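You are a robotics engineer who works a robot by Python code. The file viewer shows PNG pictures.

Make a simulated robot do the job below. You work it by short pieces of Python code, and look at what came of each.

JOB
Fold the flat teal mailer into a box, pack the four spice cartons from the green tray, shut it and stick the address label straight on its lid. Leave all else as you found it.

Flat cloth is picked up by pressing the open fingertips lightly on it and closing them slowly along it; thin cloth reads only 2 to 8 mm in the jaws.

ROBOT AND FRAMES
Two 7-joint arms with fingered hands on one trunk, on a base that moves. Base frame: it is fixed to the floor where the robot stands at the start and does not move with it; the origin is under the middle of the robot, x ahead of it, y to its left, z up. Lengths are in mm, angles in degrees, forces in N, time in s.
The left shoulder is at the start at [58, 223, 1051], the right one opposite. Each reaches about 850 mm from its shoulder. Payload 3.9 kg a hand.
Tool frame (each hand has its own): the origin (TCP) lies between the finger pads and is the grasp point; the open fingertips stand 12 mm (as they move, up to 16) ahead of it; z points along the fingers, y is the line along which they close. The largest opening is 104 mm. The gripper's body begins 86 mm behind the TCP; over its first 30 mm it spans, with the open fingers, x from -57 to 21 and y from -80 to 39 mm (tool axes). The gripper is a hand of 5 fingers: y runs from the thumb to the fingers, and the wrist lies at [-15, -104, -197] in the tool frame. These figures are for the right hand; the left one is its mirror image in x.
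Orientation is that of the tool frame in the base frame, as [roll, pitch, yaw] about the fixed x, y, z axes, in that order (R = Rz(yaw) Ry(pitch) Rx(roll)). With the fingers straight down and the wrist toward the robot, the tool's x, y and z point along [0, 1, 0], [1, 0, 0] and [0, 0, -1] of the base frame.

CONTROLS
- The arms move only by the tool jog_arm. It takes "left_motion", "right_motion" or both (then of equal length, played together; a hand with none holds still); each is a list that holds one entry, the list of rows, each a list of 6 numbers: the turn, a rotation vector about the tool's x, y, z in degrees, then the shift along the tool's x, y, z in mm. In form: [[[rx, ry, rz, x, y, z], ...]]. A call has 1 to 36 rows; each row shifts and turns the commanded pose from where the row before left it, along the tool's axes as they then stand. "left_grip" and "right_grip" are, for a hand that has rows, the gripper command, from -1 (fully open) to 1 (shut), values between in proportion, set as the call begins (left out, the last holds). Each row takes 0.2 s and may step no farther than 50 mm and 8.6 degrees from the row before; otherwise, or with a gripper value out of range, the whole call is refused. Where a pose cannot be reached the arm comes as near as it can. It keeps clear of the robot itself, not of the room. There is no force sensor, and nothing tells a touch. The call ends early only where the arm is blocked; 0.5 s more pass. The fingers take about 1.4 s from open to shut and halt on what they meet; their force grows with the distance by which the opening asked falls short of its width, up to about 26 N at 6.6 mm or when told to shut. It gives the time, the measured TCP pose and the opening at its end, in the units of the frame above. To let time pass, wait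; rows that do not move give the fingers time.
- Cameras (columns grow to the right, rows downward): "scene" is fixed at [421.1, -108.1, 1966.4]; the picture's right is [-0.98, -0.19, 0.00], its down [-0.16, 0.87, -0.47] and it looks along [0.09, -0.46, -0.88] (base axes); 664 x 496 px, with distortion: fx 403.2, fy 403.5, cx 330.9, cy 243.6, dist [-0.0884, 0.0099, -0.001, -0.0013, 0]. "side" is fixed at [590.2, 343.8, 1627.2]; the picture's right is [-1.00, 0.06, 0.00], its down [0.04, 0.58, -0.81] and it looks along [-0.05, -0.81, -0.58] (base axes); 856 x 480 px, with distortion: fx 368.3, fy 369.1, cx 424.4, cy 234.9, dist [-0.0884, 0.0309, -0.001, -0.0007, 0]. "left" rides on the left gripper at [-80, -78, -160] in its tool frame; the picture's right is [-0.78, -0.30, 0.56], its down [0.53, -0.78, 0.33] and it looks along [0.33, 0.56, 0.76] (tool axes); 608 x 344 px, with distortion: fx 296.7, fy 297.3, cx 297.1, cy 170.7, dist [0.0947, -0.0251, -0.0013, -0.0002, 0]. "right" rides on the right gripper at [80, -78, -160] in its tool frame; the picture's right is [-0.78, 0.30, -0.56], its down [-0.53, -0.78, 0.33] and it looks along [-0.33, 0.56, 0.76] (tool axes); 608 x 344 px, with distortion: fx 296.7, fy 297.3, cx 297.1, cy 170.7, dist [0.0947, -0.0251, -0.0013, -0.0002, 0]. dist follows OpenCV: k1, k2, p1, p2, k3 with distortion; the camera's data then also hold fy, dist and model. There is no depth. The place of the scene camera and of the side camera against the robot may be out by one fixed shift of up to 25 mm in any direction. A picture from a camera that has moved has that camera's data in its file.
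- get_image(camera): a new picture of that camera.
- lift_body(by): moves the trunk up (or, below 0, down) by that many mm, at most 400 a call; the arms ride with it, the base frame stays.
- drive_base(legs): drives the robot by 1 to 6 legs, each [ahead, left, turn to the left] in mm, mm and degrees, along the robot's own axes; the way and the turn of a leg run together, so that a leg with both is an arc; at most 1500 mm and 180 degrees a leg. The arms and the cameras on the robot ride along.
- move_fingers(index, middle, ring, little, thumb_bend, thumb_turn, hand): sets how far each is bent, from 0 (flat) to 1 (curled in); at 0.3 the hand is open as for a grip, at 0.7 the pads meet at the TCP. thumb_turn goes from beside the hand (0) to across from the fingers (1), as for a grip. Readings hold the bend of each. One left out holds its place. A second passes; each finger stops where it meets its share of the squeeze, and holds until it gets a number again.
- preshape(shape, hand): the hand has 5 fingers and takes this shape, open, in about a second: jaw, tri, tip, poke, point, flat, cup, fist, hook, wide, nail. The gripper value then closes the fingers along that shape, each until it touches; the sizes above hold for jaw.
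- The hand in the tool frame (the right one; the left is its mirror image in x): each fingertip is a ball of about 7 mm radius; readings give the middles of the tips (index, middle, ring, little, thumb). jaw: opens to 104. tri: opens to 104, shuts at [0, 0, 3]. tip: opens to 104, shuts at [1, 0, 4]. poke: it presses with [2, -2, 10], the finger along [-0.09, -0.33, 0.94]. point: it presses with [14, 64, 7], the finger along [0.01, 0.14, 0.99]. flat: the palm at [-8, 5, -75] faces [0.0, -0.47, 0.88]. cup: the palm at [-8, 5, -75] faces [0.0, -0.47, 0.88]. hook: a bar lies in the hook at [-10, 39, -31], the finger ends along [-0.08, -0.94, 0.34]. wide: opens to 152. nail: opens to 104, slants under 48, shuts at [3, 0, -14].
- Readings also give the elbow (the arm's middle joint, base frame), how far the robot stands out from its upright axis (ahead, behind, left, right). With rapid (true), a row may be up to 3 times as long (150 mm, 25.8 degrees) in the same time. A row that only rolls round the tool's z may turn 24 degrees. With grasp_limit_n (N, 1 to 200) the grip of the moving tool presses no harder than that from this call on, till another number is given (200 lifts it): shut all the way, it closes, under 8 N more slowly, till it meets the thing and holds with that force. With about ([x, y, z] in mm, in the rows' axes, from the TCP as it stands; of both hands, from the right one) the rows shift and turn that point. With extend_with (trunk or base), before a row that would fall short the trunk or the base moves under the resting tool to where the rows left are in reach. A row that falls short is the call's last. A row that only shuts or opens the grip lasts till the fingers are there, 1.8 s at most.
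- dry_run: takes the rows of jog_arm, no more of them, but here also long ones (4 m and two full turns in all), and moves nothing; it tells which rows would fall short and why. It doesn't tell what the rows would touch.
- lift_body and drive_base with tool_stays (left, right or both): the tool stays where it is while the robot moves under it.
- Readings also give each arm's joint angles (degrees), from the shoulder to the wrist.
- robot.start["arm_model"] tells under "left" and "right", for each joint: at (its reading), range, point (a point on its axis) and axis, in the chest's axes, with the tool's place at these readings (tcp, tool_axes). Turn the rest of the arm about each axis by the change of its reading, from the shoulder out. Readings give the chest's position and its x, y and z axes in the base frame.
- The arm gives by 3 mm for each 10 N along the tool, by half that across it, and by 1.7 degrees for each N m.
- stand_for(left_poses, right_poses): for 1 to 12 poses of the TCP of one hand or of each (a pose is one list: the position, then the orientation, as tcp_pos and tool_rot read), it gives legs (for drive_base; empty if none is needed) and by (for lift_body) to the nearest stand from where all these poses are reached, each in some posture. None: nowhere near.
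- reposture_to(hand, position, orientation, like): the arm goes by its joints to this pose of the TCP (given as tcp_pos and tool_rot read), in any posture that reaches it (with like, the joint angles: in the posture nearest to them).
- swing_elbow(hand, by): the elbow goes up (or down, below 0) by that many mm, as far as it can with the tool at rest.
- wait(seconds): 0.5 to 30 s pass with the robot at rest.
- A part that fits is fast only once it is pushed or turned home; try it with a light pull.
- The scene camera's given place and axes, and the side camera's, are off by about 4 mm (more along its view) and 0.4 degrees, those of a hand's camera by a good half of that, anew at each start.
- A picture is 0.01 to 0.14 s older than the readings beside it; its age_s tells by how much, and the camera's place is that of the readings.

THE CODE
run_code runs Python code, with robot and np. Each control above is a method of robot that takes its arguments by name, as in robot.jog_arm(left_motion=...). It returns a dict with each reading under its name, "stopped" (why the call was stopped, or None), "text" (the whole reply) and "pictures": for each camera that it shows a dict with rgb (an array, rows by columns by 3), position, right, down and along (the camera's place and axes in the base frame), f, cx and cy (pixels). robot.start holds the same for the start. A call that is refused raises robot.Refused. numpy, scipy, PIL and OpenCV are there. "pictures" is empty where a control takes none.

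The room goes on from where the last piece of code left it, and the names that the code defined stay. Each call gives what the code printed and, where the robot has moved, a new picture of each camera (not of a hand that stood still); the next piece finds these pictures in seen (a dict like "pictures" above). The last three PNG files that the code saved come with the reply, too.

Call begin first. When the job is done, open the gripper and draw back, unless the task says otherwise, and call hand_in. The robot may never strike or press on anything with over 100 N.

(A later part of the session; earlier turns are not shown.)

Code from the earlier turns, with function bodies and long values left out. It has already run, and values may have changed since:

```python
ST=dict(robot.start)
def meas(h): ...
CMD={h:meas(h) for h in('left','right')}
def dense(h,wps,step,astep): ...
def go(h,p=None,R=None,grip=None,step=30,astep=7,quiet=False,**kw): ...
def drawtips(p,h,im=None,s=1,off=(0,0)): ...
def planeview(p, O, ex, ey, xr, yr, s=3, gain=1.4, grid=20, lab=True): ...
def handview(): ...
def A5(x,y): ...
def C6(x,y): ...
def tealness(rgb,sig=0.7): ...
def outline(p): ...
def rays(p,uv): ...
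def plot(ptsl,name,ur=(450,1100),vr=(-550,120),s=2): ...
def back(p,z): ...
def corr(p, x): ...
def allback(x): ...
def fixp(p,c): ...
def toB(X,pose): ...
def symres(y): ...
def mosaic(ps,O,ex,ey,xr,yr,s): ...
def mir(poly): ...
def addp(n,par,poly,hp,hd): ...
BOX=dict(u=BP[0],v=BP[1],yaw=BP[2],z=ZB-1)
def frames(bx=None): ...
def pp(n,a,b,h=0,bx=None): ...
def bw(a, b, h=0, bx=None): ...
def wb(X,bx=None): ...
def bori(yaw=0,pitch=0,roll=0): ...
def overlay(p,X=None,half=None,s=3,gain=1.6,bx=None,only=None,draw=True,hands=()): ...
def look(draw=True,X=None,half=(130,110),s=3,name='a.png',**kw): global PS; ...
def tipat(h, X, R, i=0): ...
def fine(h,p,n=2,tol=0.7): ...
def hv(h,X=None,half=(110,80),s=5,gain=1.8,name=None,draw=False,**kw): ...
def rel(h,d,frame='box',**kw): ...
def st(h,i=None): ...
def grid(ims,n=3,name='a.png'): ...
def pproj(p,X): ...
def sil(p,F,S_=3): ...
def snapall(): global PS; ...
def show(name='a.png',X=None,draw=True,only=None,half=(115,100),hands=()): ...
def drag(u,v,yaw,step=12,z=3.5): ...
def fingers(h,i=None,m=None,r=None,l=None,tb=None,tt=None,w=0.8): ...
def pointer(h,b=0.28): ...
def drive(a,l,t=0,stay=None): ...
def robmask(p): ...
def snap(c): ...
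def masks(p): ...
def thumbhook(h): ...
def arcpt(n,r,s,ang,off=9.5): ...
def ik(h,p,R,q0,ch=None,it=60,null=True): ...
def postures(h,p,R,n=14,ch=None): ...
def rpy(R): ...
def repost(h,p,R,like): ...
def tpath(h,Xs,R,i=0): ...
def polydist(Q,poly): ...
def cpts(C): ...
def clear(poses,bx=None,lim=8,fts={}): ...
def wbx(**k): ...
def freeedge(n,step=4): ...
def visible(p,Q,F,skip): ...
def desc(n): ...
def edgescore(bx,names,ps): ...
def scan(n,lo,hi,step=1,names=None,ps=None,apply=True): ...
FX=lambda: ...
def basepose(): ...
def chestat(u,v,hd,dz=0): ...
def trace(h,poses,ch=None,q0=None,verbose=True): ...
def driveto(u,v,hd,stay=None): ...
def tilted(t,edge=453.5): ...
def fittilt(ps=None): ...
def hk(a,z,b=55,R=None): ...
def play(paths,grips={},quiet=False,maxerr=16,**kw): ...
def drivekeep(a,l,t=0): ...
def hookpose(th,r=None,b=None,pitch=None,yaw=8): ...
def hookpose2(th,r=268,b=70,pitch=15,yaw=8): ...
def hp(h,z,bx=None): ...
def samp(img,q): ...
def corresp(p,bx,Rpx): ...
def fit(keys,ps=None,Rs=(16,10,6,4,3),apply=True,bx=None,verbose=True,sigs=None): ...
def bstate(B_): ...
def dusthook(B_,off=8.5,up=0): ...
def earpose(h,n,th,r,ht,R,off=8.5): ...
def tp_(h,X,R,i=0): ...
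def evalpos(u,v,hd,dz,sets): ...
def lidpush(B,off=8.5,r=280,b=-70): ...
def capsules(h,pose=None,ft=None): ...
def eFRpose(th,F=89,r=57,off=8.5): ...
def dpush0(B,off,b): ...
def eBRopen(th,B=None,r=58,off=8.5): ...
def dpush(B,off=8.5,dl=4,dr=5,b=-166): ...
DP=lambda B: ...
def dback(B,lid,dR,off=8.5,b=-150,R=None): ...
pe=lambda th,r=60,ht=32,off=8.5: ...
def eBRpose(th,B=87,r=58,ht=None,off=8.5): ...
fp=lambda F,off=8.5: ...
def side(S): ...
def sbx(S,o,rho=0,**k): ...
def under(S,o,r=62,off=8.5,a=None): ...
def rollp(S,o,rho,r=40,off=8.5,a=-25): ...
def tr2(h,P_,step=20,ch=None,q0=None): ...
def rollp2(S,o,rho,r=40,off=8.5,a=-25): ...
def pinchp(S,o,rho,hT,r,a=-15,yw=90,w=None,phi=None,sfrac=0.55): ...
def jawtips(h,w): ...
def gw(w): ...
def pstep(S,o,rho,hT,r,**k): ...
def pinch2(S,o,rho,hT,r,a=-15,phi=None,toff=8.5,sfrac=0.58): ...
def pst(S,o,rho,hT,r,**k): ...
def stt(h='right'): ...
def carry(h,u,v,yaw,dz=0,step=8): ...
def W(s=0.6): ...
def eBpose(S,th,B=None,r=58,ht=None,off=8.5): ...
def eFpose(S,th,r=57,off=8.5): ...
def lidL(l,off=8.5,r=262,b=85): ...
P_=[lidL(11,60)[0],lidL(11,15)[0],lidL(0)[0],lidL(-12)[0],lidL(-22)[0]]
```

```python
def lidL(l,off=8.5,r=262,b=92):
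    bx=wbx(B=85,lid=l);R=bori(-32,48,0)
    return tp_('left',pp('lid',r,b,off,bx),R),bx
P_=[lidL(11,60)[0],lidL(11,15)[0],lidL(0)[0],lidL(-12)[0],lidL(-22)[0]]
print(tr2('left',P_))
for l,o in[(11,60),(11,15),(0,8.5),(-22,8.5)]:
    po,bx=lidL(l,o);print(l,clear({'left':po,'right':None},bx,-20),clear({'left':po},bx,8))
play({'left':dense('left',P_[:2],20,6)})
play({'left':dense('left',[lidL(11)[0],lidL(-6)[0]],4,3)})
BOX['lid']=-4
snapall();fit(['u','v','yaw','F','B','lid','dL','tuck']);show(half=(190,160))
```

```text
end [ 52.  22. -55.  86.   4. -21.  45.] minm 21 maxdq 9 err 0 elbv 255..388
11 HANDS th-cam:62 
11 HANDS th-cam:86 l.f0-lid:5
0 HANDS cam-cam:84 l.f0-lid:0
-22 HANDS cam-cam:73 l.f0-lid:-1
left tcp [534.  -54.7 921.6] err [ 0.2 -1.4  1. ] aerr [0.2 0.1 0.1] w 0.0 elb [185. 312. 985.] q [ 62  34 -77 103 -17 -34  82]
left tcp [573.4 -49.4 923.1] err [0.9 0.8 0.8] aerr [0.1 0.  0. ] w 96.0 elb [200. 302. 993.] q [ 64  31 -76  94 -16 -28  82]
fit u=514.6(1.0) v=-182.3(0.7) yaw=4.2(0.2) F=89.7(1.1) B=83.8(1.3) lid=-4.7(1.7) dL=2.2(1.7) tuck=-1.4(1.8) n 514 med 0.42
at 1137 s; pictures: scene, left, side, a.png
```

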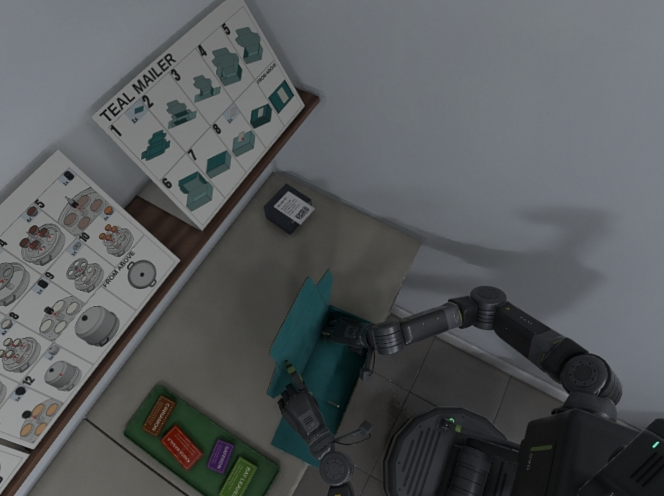

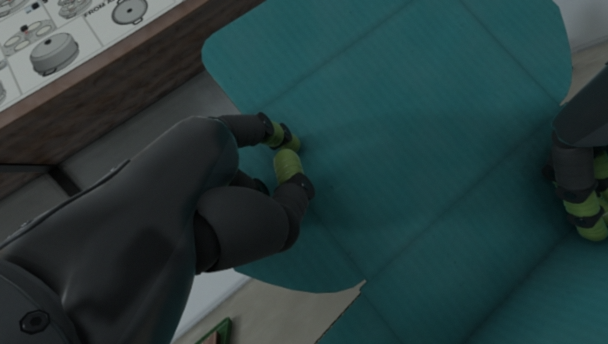

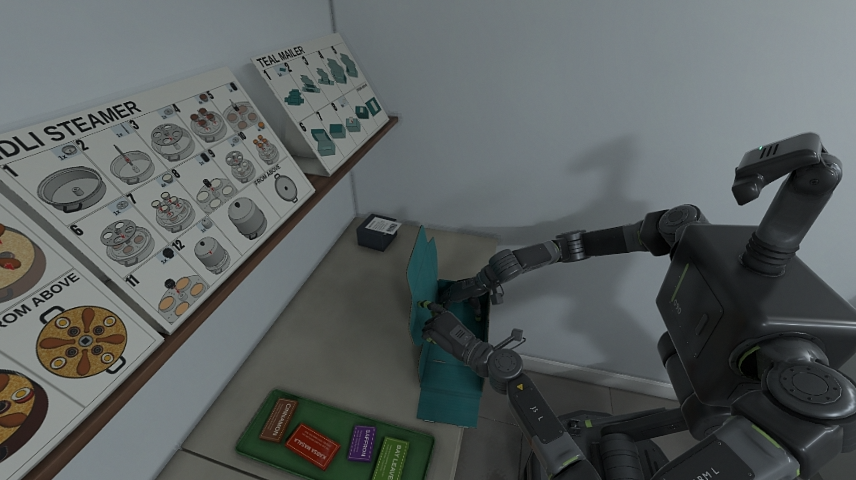

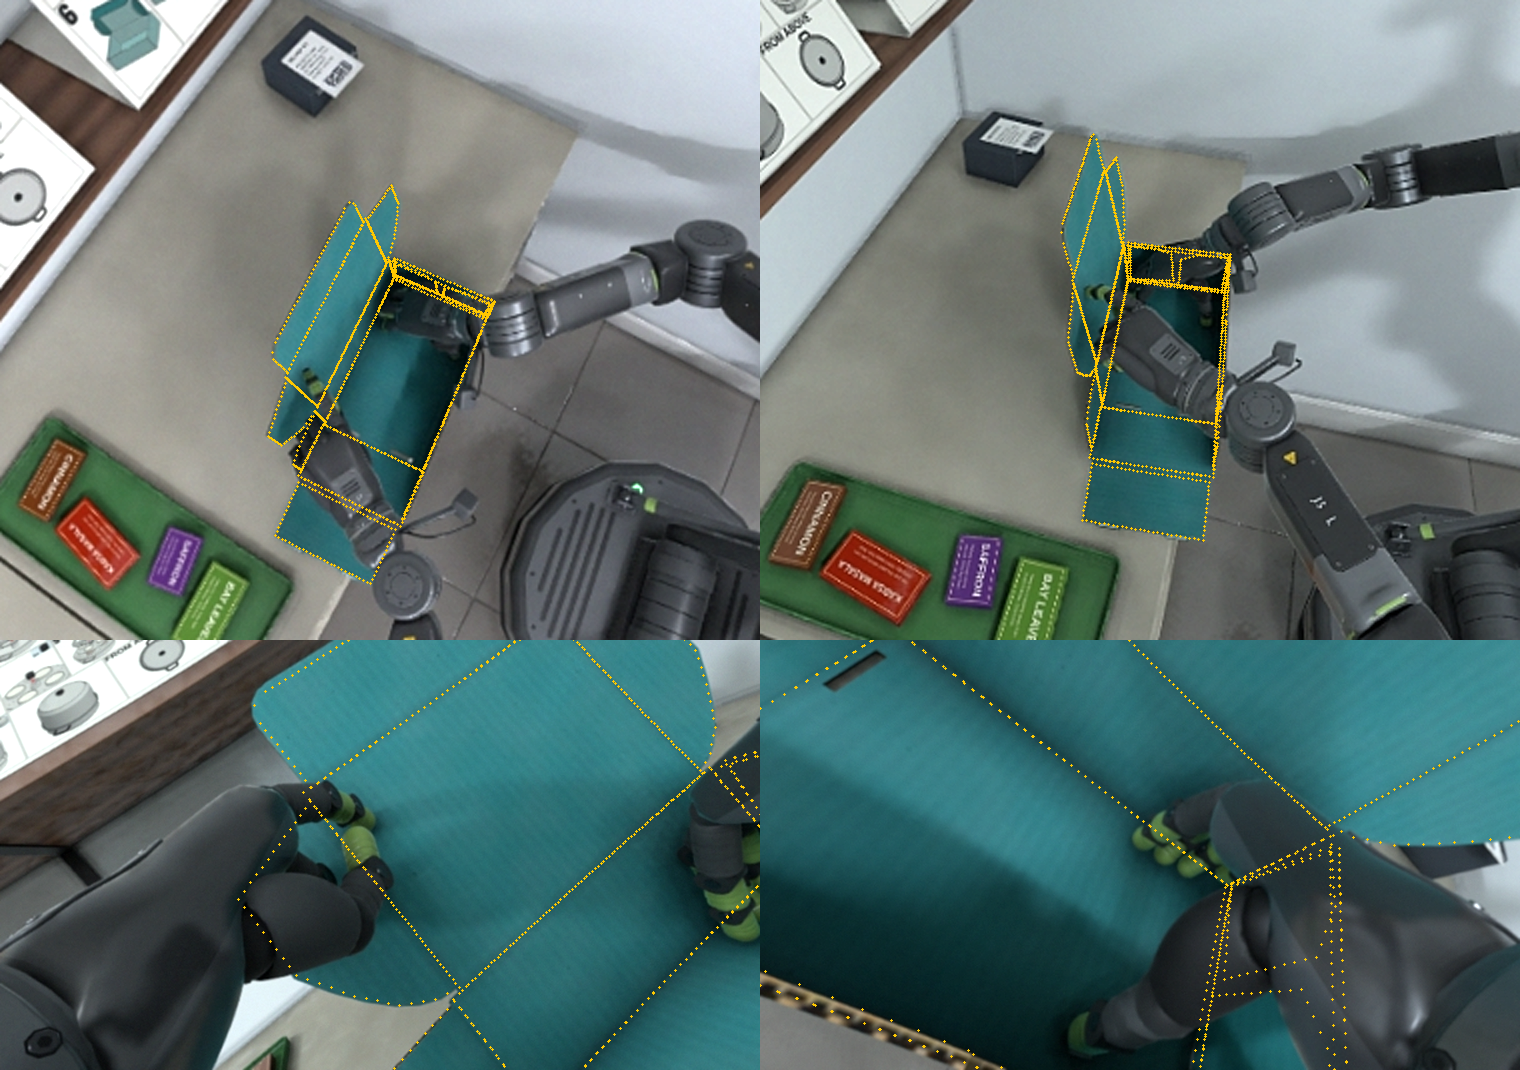

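```python
play({'left':dense('left',[lidL(-14)[0]],4,3)})
BOX['lid']=-12
snapall();fit(['B','lid','dL','tuck'])
play({'left':dense('left',[lidL(11,15)[0],lidL(11,50)[0]],8,3)})
BOX['lid']=-5;BOX['B']=85
snapall();fit(['u','v','yaw','F','B','lid','dL','tuck']);show(half=(190,160))
```

```text
left tcp [590.1 -52.2 920.1] err [ 1.8 -1.2  1.4] aerr [ 0.  -0.1 -0.2] w 96.0 elb [205. 291. 990.] q [ 65  30 -76  90 -17 -24  82]
fit B=84.9(1.1) lid=-13.0(2.0) dL=0.0(1.7) tuck=-1.8(2.4) n 475 med 0.71
left tcp [496.5 -58.  915.7] err [-1.1 -1.  -0.2] aerr [ 0.2 -0.1 -0. ] w 0.2 elb [167. 324. 974.] q [ 59  37 -77 110 -20 -38  81]
fit u=516.1(1.0) v=-181.9(0.7) yaw=3.8(0.2) F=87.5(1.5) B=84.2(1.2) lid=-2.0(1.6) dL=1.2(1.6) tuck=-1.3(1.7) n 519 med 0.44
at 1142 s; pictures: scene, left, side, a.png
```

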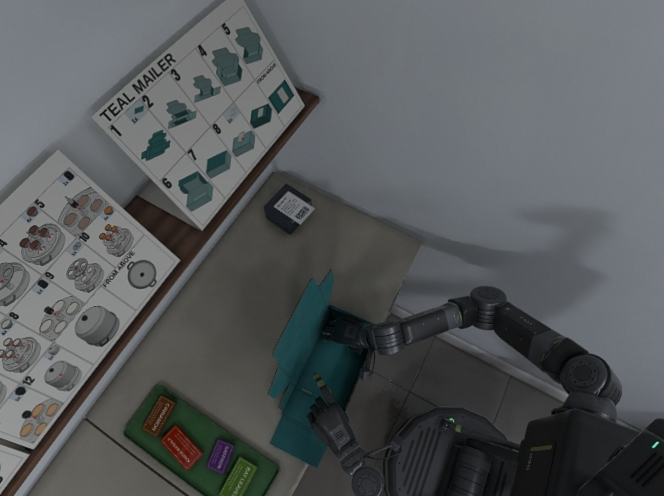

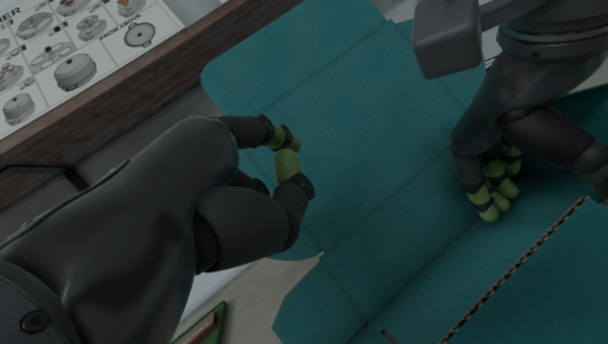

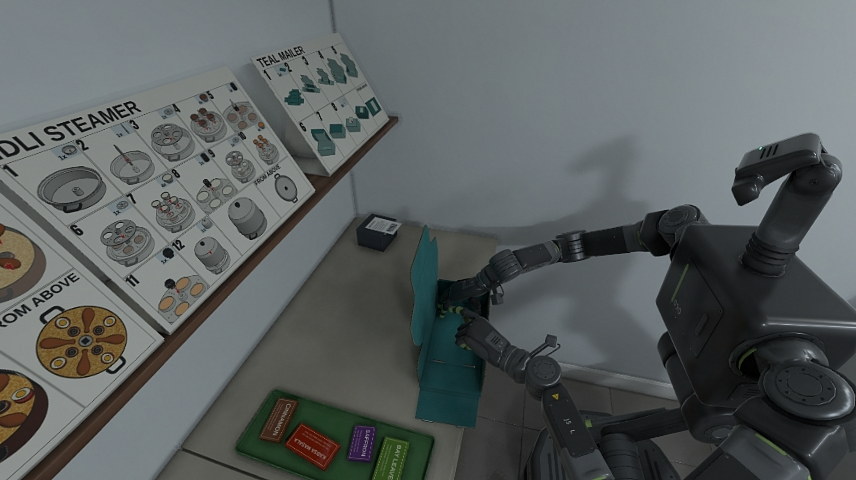

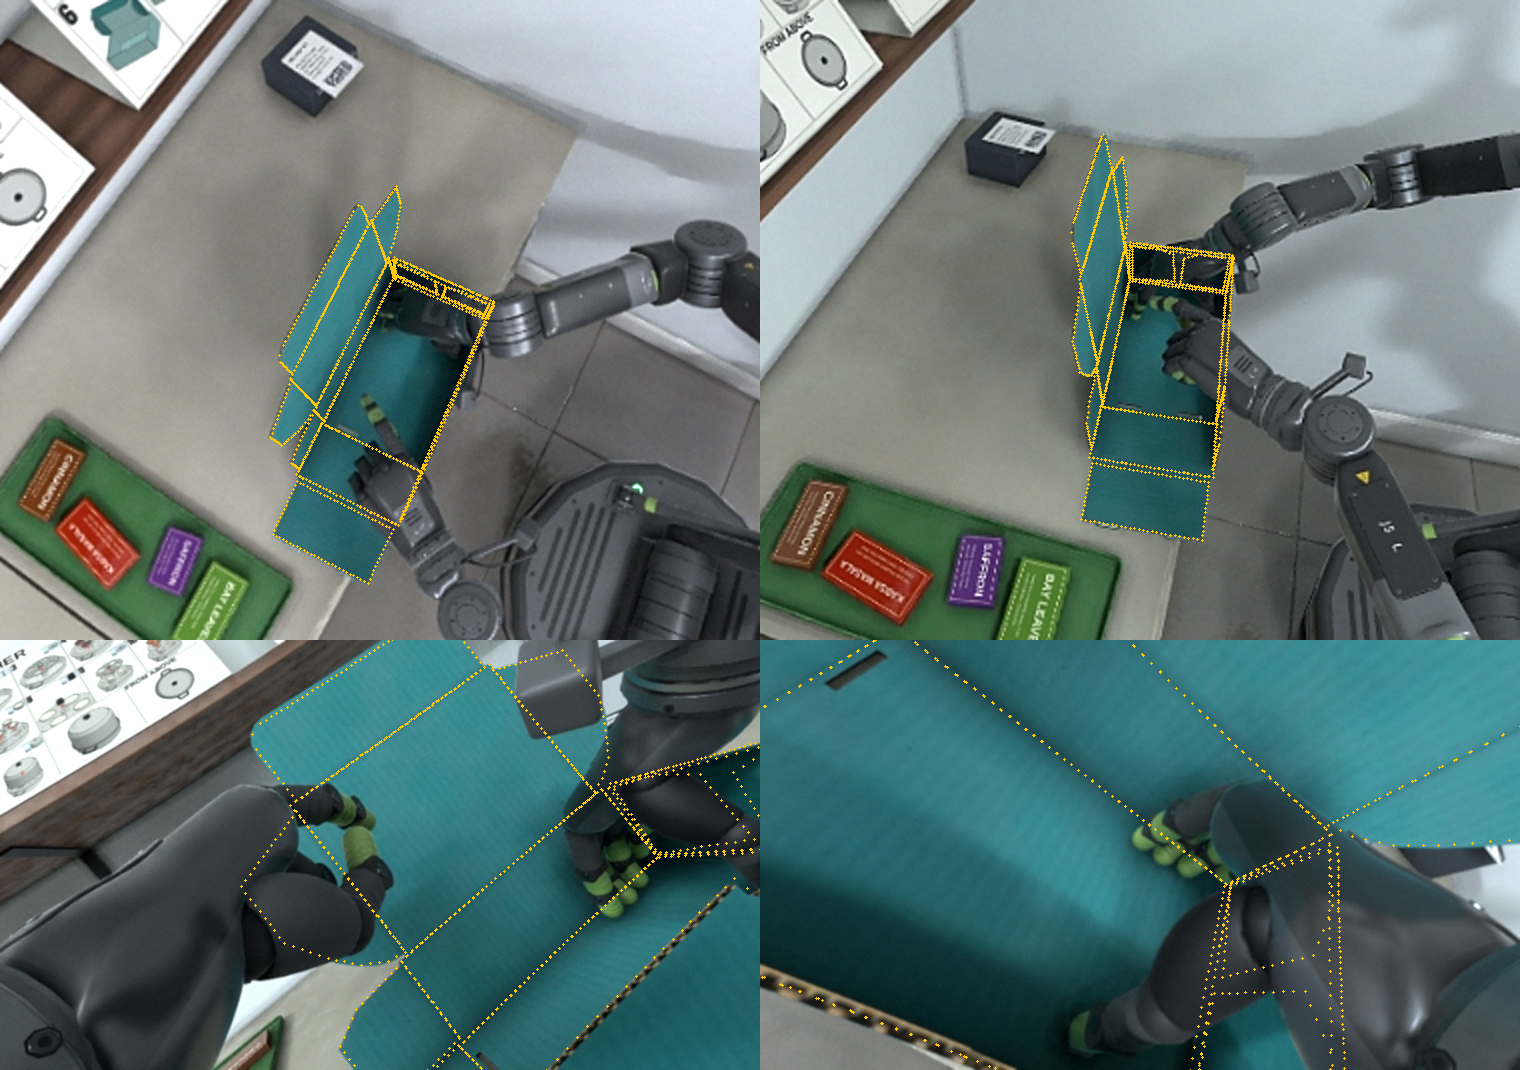

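```python
BOX.update(u=515.4,v=-181.9,yaw=4.1,F=88.5,B=84.5,lid=-2.3,dL=1,tuck=-1)
S='L'
A0=eBpose(S,0,r=115,ht=70,off=15)[0];A1=eBpose(S,0,r=105,ht=34,off=18)[0];A2=eBpose(S,0,r=60,ht=34,off=15)[0]
pre=[(bw(-30,200,130),bori(-20,30,-10)),(A0[0]+[-60,10,20],A0[1])]
SW=[eBpose(S,t,r=57)[0] for t in list(range(0,121,5))+[123]]
print(tr2('left',pre+[A0,A1,A2]+SW))
for n,po in zip('p0 p1 A0 A1 A2'.split(),pre+[A0,A1,A2]): print(n,wb(po[0]).round(0),clear({'left':po},BOX,12))
for t in (0,20,40,60,80,100,123):
    po,bx=eBpose(S,t,r=57);print(t,clear({'left':po},bx,8),clear({'left':po,'right':None},bx,-20))
```

```text
end [ 80.  18. -84.  88.  57. -73.  73.] minm 25 maxdq 11 err 0 elbv 235..367
p0 [-30. 200. 130.] 
p1 [-24. 264.  87.] 
A0 [ 35. 249.  67.] 
A1 [ 35. 239.  31.] 
A2 [ 32. 194.  31.] l.f0-eBL:5 l.th-eBL:4
0 l.f0-eBL:-1 HANDS cam-cam:170
20 l.f0-eBL:0 l.th-eBL:5 HANDS cam-cam:165
40 l.f0-eBL:-1 l.th-eBL:3 HANDS cam-cam:147
60 l.f0-eBL:0 l.th-eBL:4 HANDS cam-cam:116
80 l.f0-eBL:-1 HANDS cam-cam:88
100 l.f0-eBL:-1 HANDS cam-cam:66
123 l.f0-eBL:0 HANDS cam-cam:42
at 1142 s; pictures: none, as the robot has not moved
```

```python
play({'left':dense('left',pre+[A0],20,6)})
play({'left':dense('left',[A1,A2],10,6)})
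snapall();fit(['u','v','yaw','B','eBL']);show(X=bw(40,150,40),half=(130,110))
```

```text
left tcp [531.3  69.  852.5] err [-1.4 -0.3  0.3] aerr [-0.2  0.1  0.1] w 0.2 elb [ 187.  346. 1058.] q [ 77  41 -84  78  96 -39  36]
left tcp [534.8  13.8 817.2] err [ 1.7 -0.4  0.8] aerr [-0.2 -0.   0.1] w 0.2 elb [ 212.  315. 1042.] q [ 76  35 -88  76  88 -34  44]
fit u=516.2(0.7) v=-182.0(0.8) yaw=3.9(0.2) B=84.4(0.2) eBL=-1.5(1.8) n 464 med 0.42
at 1149 s; pictures: scene, left, side, a.png
```

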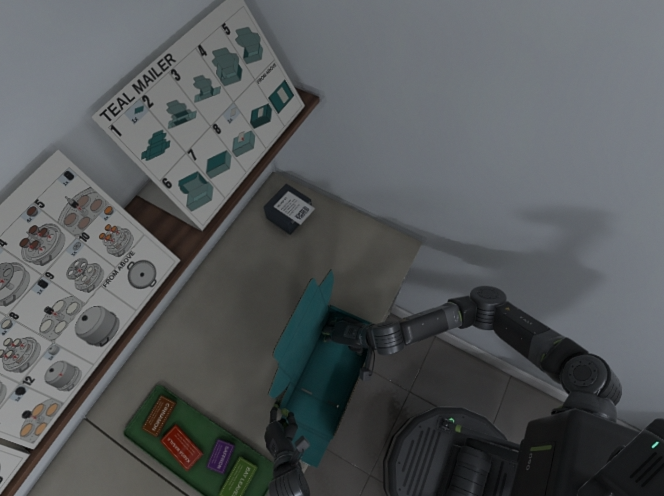

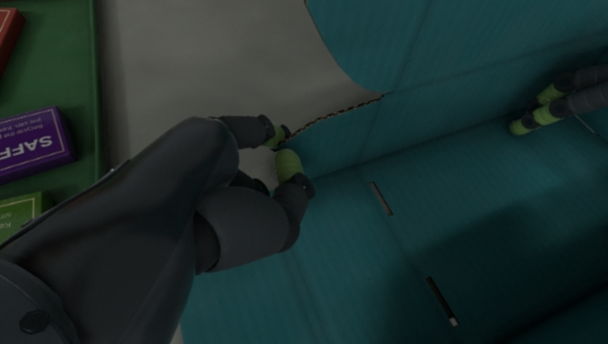

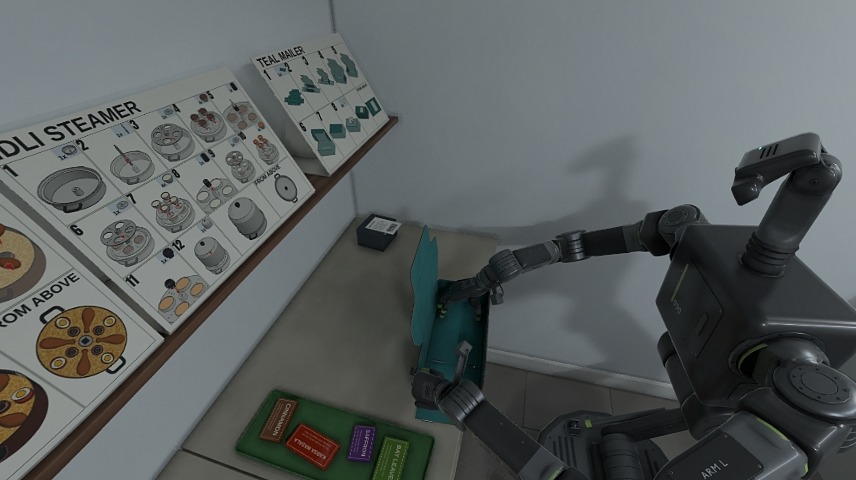

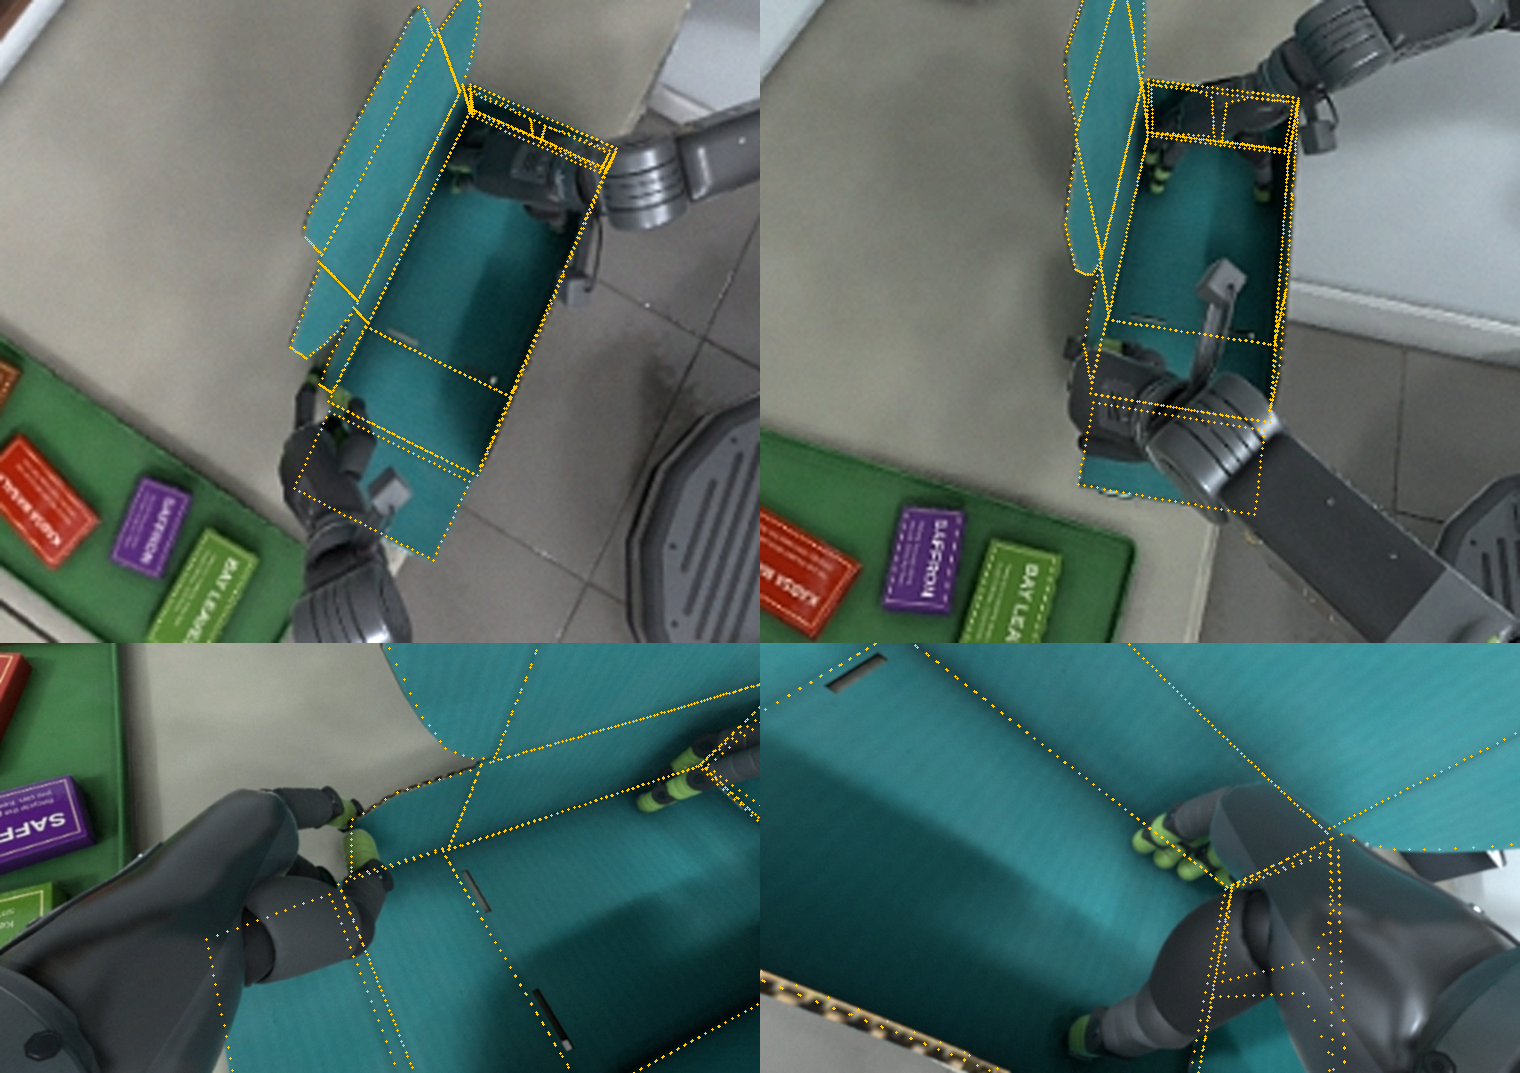

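```python
BOX['eBL']=0
SW=[eBpose(S,t,B=float(np.interp(t,[0,15],[85,89])),r=57)[0] for t in range(0,61,5)]
play({'left':SW})
BOX.update(eBL=58,B=88,lid=-2)
snapall();fit(['u','v','yaw','B','lid','eBL']);show(X=bw(40,130,40),half=(130,110))
```

```text
left tcp [474.7 -12.1 825.4] err [0.1 0.3 0.4] aerr [ 0.1 -0.1  0.3] w 96.1 elb [ 219.  316. 1077.] q [ 83  34 -94  90  73 -46  66]
fit u=515.2(0.7) v=-181.5(0.6) yaw=3.8(0.2) B=83.8(1.0) lid=-1.7(1.3) eBL=61.5(1.7) n 554 med 0.44
at 1152 s; pictures: scene, left, side, a.png
```

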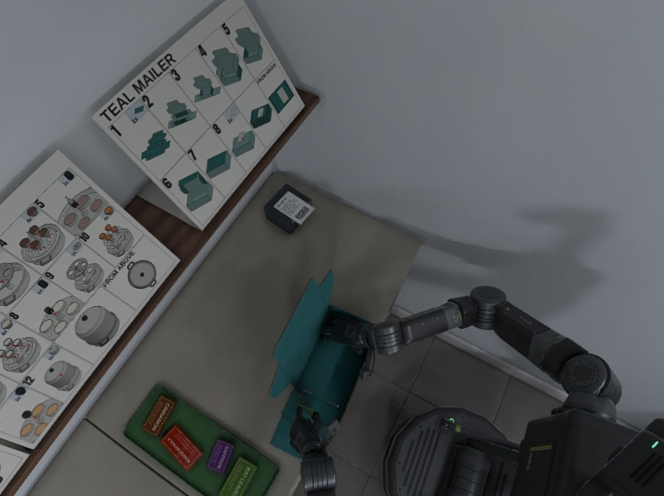

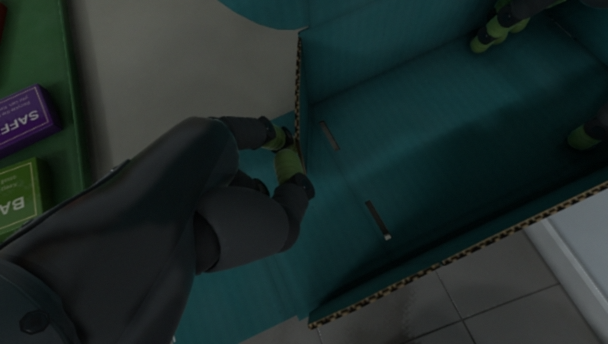

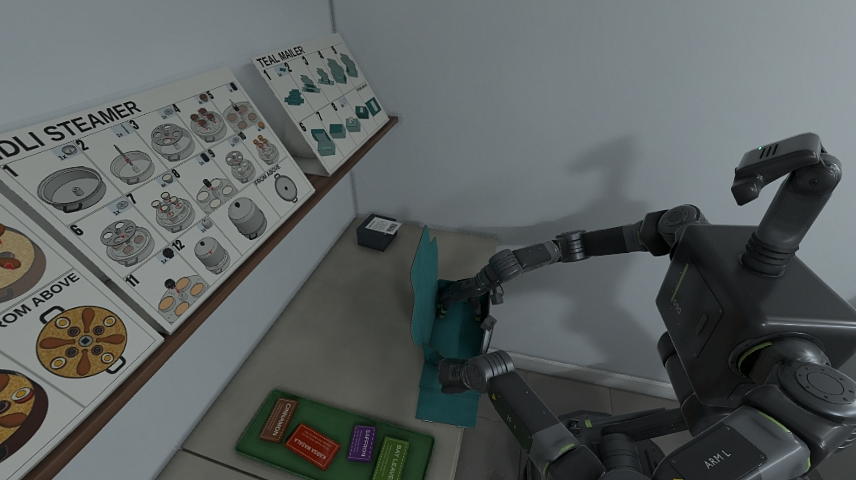

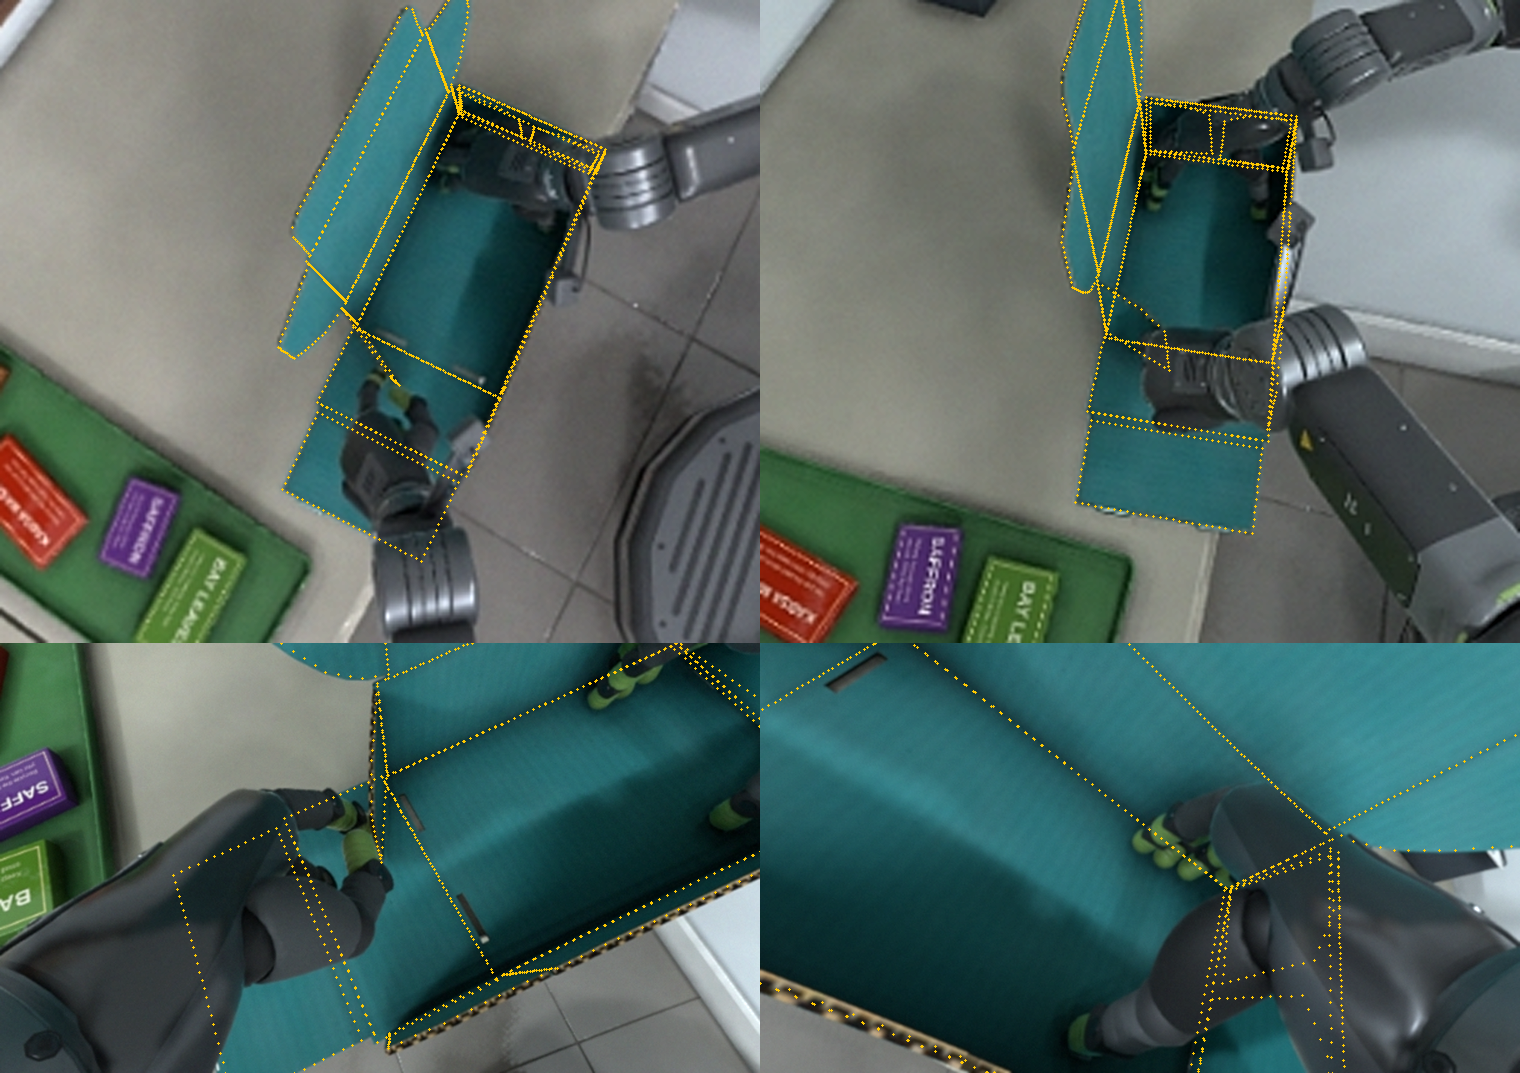

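```python
SW=[eBpose(S,t,B=float(np.interp(t,[60,85],[88,85])),r=56)[0] for t in list(range(65,121,5))+[123]]
play({'left':SW})
BOX.update(eBL=121)
snapall();fit(['u','v','yaw','B','lid','eBL'])
BK=[eBpose(S,t,B=85,r=56,ht=54,off=o)[0] for t,o in[(115,9),(105,11),(95,13),(85,15),(75,16),(68,16)]]
play({'left':BK});BOX.update(eBL=86)
snapall();fit(['u','v','yaw','F','B','lid','eBL']);show(X=bw(20,130,40),half=(130,110))
```

```text
left tcp [477.1 -77.9 851.6] err [ 0.5 -2.1 -0.3] aerr [-0.3 -0.   0.2] w 96.1 elb [ 268.  233. 1114.] q [ 91  18 -98  88  66 -63  78]
fit u=514.9(0.7) v=-181.5(0.6) yaw=3.8(0.2) B=83.7(1.2) lid=-1.7(1.6) eBL=126.6(0.9) n 565 med 0.46
left tcp [479.9 -13.1 851.9] err [1.4 0.1 1.1] aerr [ 0.2 -0.   0.1] w 96.1 elb [ 227.  308. 1091.] q [ 86  33 -94  91  75 -51  65]
fit u=516.0(0.8) v=-181.7(0.6) yaw=3.9(0.2) F=88.5(0.6) B=84.3(1.0) lid=-2.3(1.3) eBL=81.1(1.1) n 598 med 0.46
at 1156 s; pictures: scene, left, side, a.png
```

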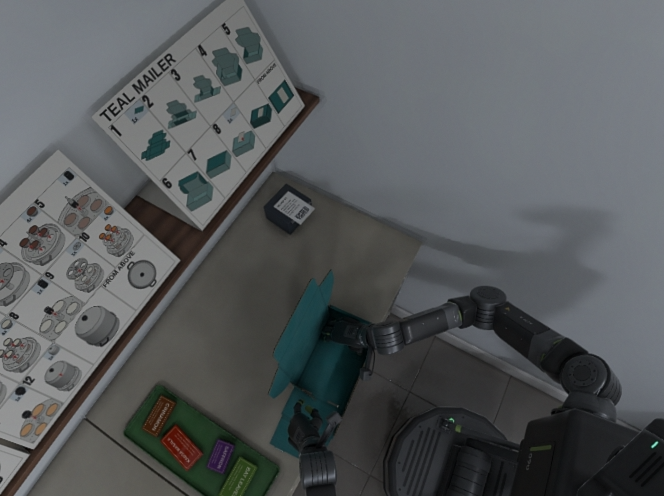

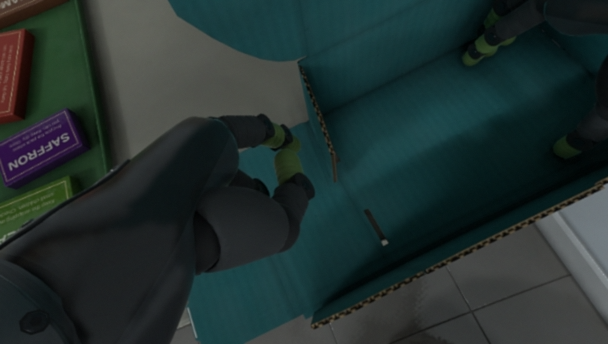

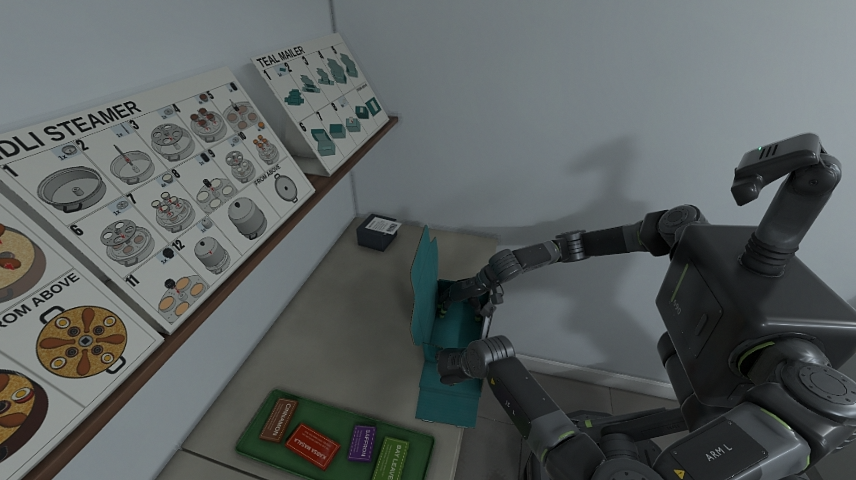

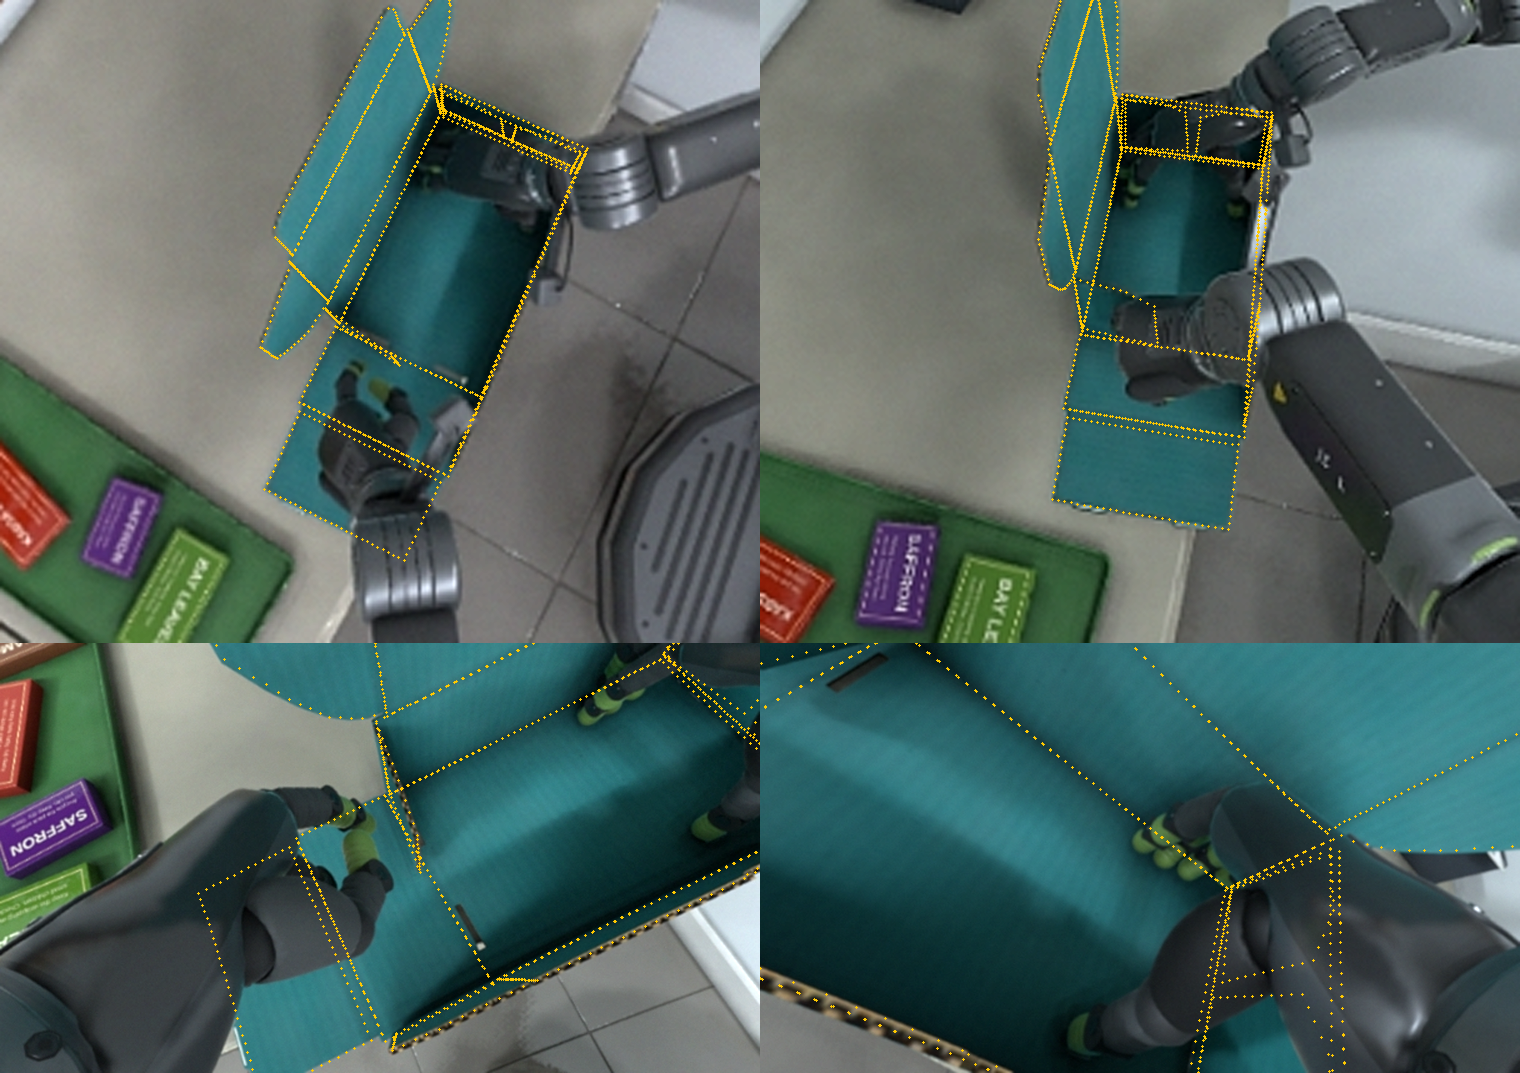

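```python
po,bx=eBpose(S,131,B=84.3,r=55);print(clear({'left':po},bx,8),clear({'left':po,'right':None},bx,-20))
SW=[eBpose(S,t,B=84.3,r=55,ht=54,off=o)[0] for t,o in[(75,14),(85,10),(93,8.5),(100,8.5),(107,8.5),(114,8.5),(120,8.5),(125,8.5),(128,8.5),(131,8.5)]]
print(tr2('left',SW))
play({'left':SW});W(0.5)
BK=[eBpose(S,t,B=85,r=56,ht=54,off=o)[0] for t,o in[(123,9),(115,9),(105,11),(95,13),(85,15),(75,16),(68,16)]]
play({'left':BK});BOX.update(eBL=86)
snapall();fit(['u','v','yaw','F','B','lid','eBL'])
S0=eFpose(S,0,off=22)[0];up=(S0[0]+[0,0,85],S0[1]);cur=CMD['left']
pre=[(cur[0]+[-10,30,70],cur[1]),up]
SF=[eFpose(S,t)[0] for t in list(range(0,126,5))+[129]]
print(tr2('left',pre+[S0]+SF))
for po in dense('left',pre+[S0],30,15): print(wb(po[0]).round(0),clear({'left':po},BOX,10))
for t in (0,20,40,60,80,100,129):
    po,bx=eFpose(S,t);print(t,clear({'left':po},bx,8),clear({'left':po,'right':None},bx,-20))
```

```text
l.f0-eBL:0 HANDS cam-cam:40
end [ 81.  17. -84.  85.  57. -73.  72.] minm 39 maxdq 15 err 0 elbv 227..299
left tcp [482.9 -82.3 853.6] err [ 0.  -1.6  0.8] aerr [-0.1 -0.1  0. ] w 0.0 elb [ 272.  226. 1112.] q [ 92  17 -99  86  66 -63  77]
left tcp [478.1 -11.7 851.6] err [ 0.8 -0.3  0.2] aerr [-0.1 -0.3  0.1] w 95.7 elb [ 225.  312. 1092.] q [ 86  34 -94  91  75 -50  65]
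fit u=516.2(0.9) v=-181.3(0.6) yaw=4.0(0.2) F=87.3(0.7) B=84.7(1.1) lid=-2.7(1.4) eBL=93.1(1.2) n 574 med 0.48
end [ 66.  26. -66.  83.  84. -65.  16.] minm 8 maxdq 16 err 0 elbv 278..347
[-30. 182.  89.] 
[-32. 193. 113.] 
[-35. 203. 136.] 
[-60. 200. 129.] 
[-85. 196. 121.] 
[-110.  193.  114.] 
[-136.  190.  106.] 
[-161.  187.   99.] 
[-161.  187.   71.] 
[-161.  187.   42.] 
[-161.  187.   14.] 
0 l.f0-eFL:0 HANDS palm-cam:140
20 l.f0-eFL:0 HANDS cam-cam:139
40 l.f0-eFL:0 HANDS cam-cam:134
60 l.f0-eFL:-1 HANDS cam-cam:130
80 l.f0-eFL:0 HANDS cam-cam:125
100 l.f0-eFL:0 HANDS th-cam:116
129 l.f0-eFL:0 HANDS th-cam:95
at 1161 s; pictures: scene, side
```

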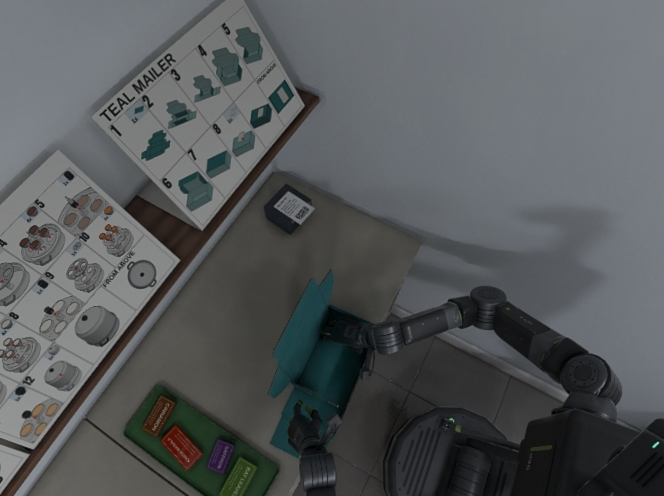

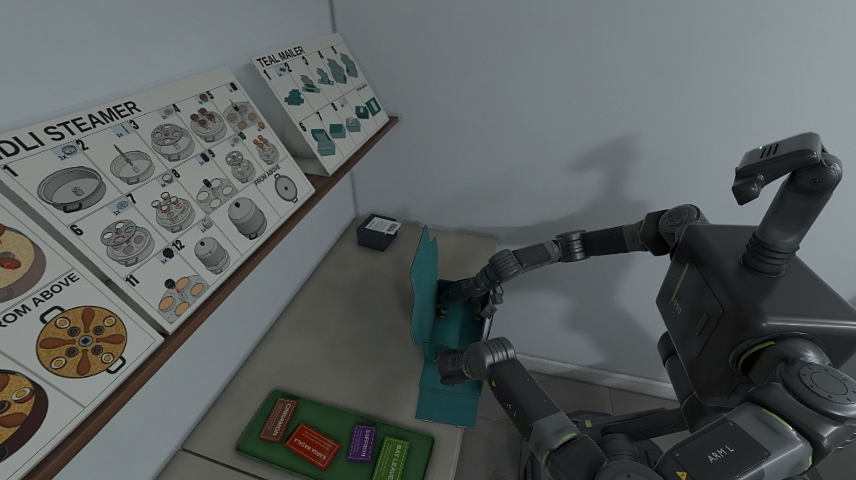

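```python
BOX['F']=88.3
play({'left':dense('left',pre,20,6)})
play({'left':dense('left',[S0],15,6)})
snapall();fit(['u','v','yaw','F','eBL','eFL']);show(X=bw(-40,150,40),half=(130,110))
```

```text
left tcp [343.6  -6.7 886.2] err [ 0.9 -0.6  1.7] aerr [ 0.2 -0.2 -0.1] w 95.7 elb [ 226.  310. 1111.] q [  91   33 -104  135   30  -90  108]
left tcp [342.8  -7.6 798.8] err [ 0.2 -1.5 -0.7] aerr [ 0.1 -0.1 -0.1] w 95.7 elb [ 223.  303. 1059.] q [  81   32 -112  128   15  -85  112]
fit u=516.1(0.4) v=-181.8(0.6) yaw=3.9(0.1) F=89.3(0.7) eBL=93.0(1.1) eFL=-1.5(1.2) n 714 med 0.5
at 1166 s; pictures: scene, left, side, a.png
```

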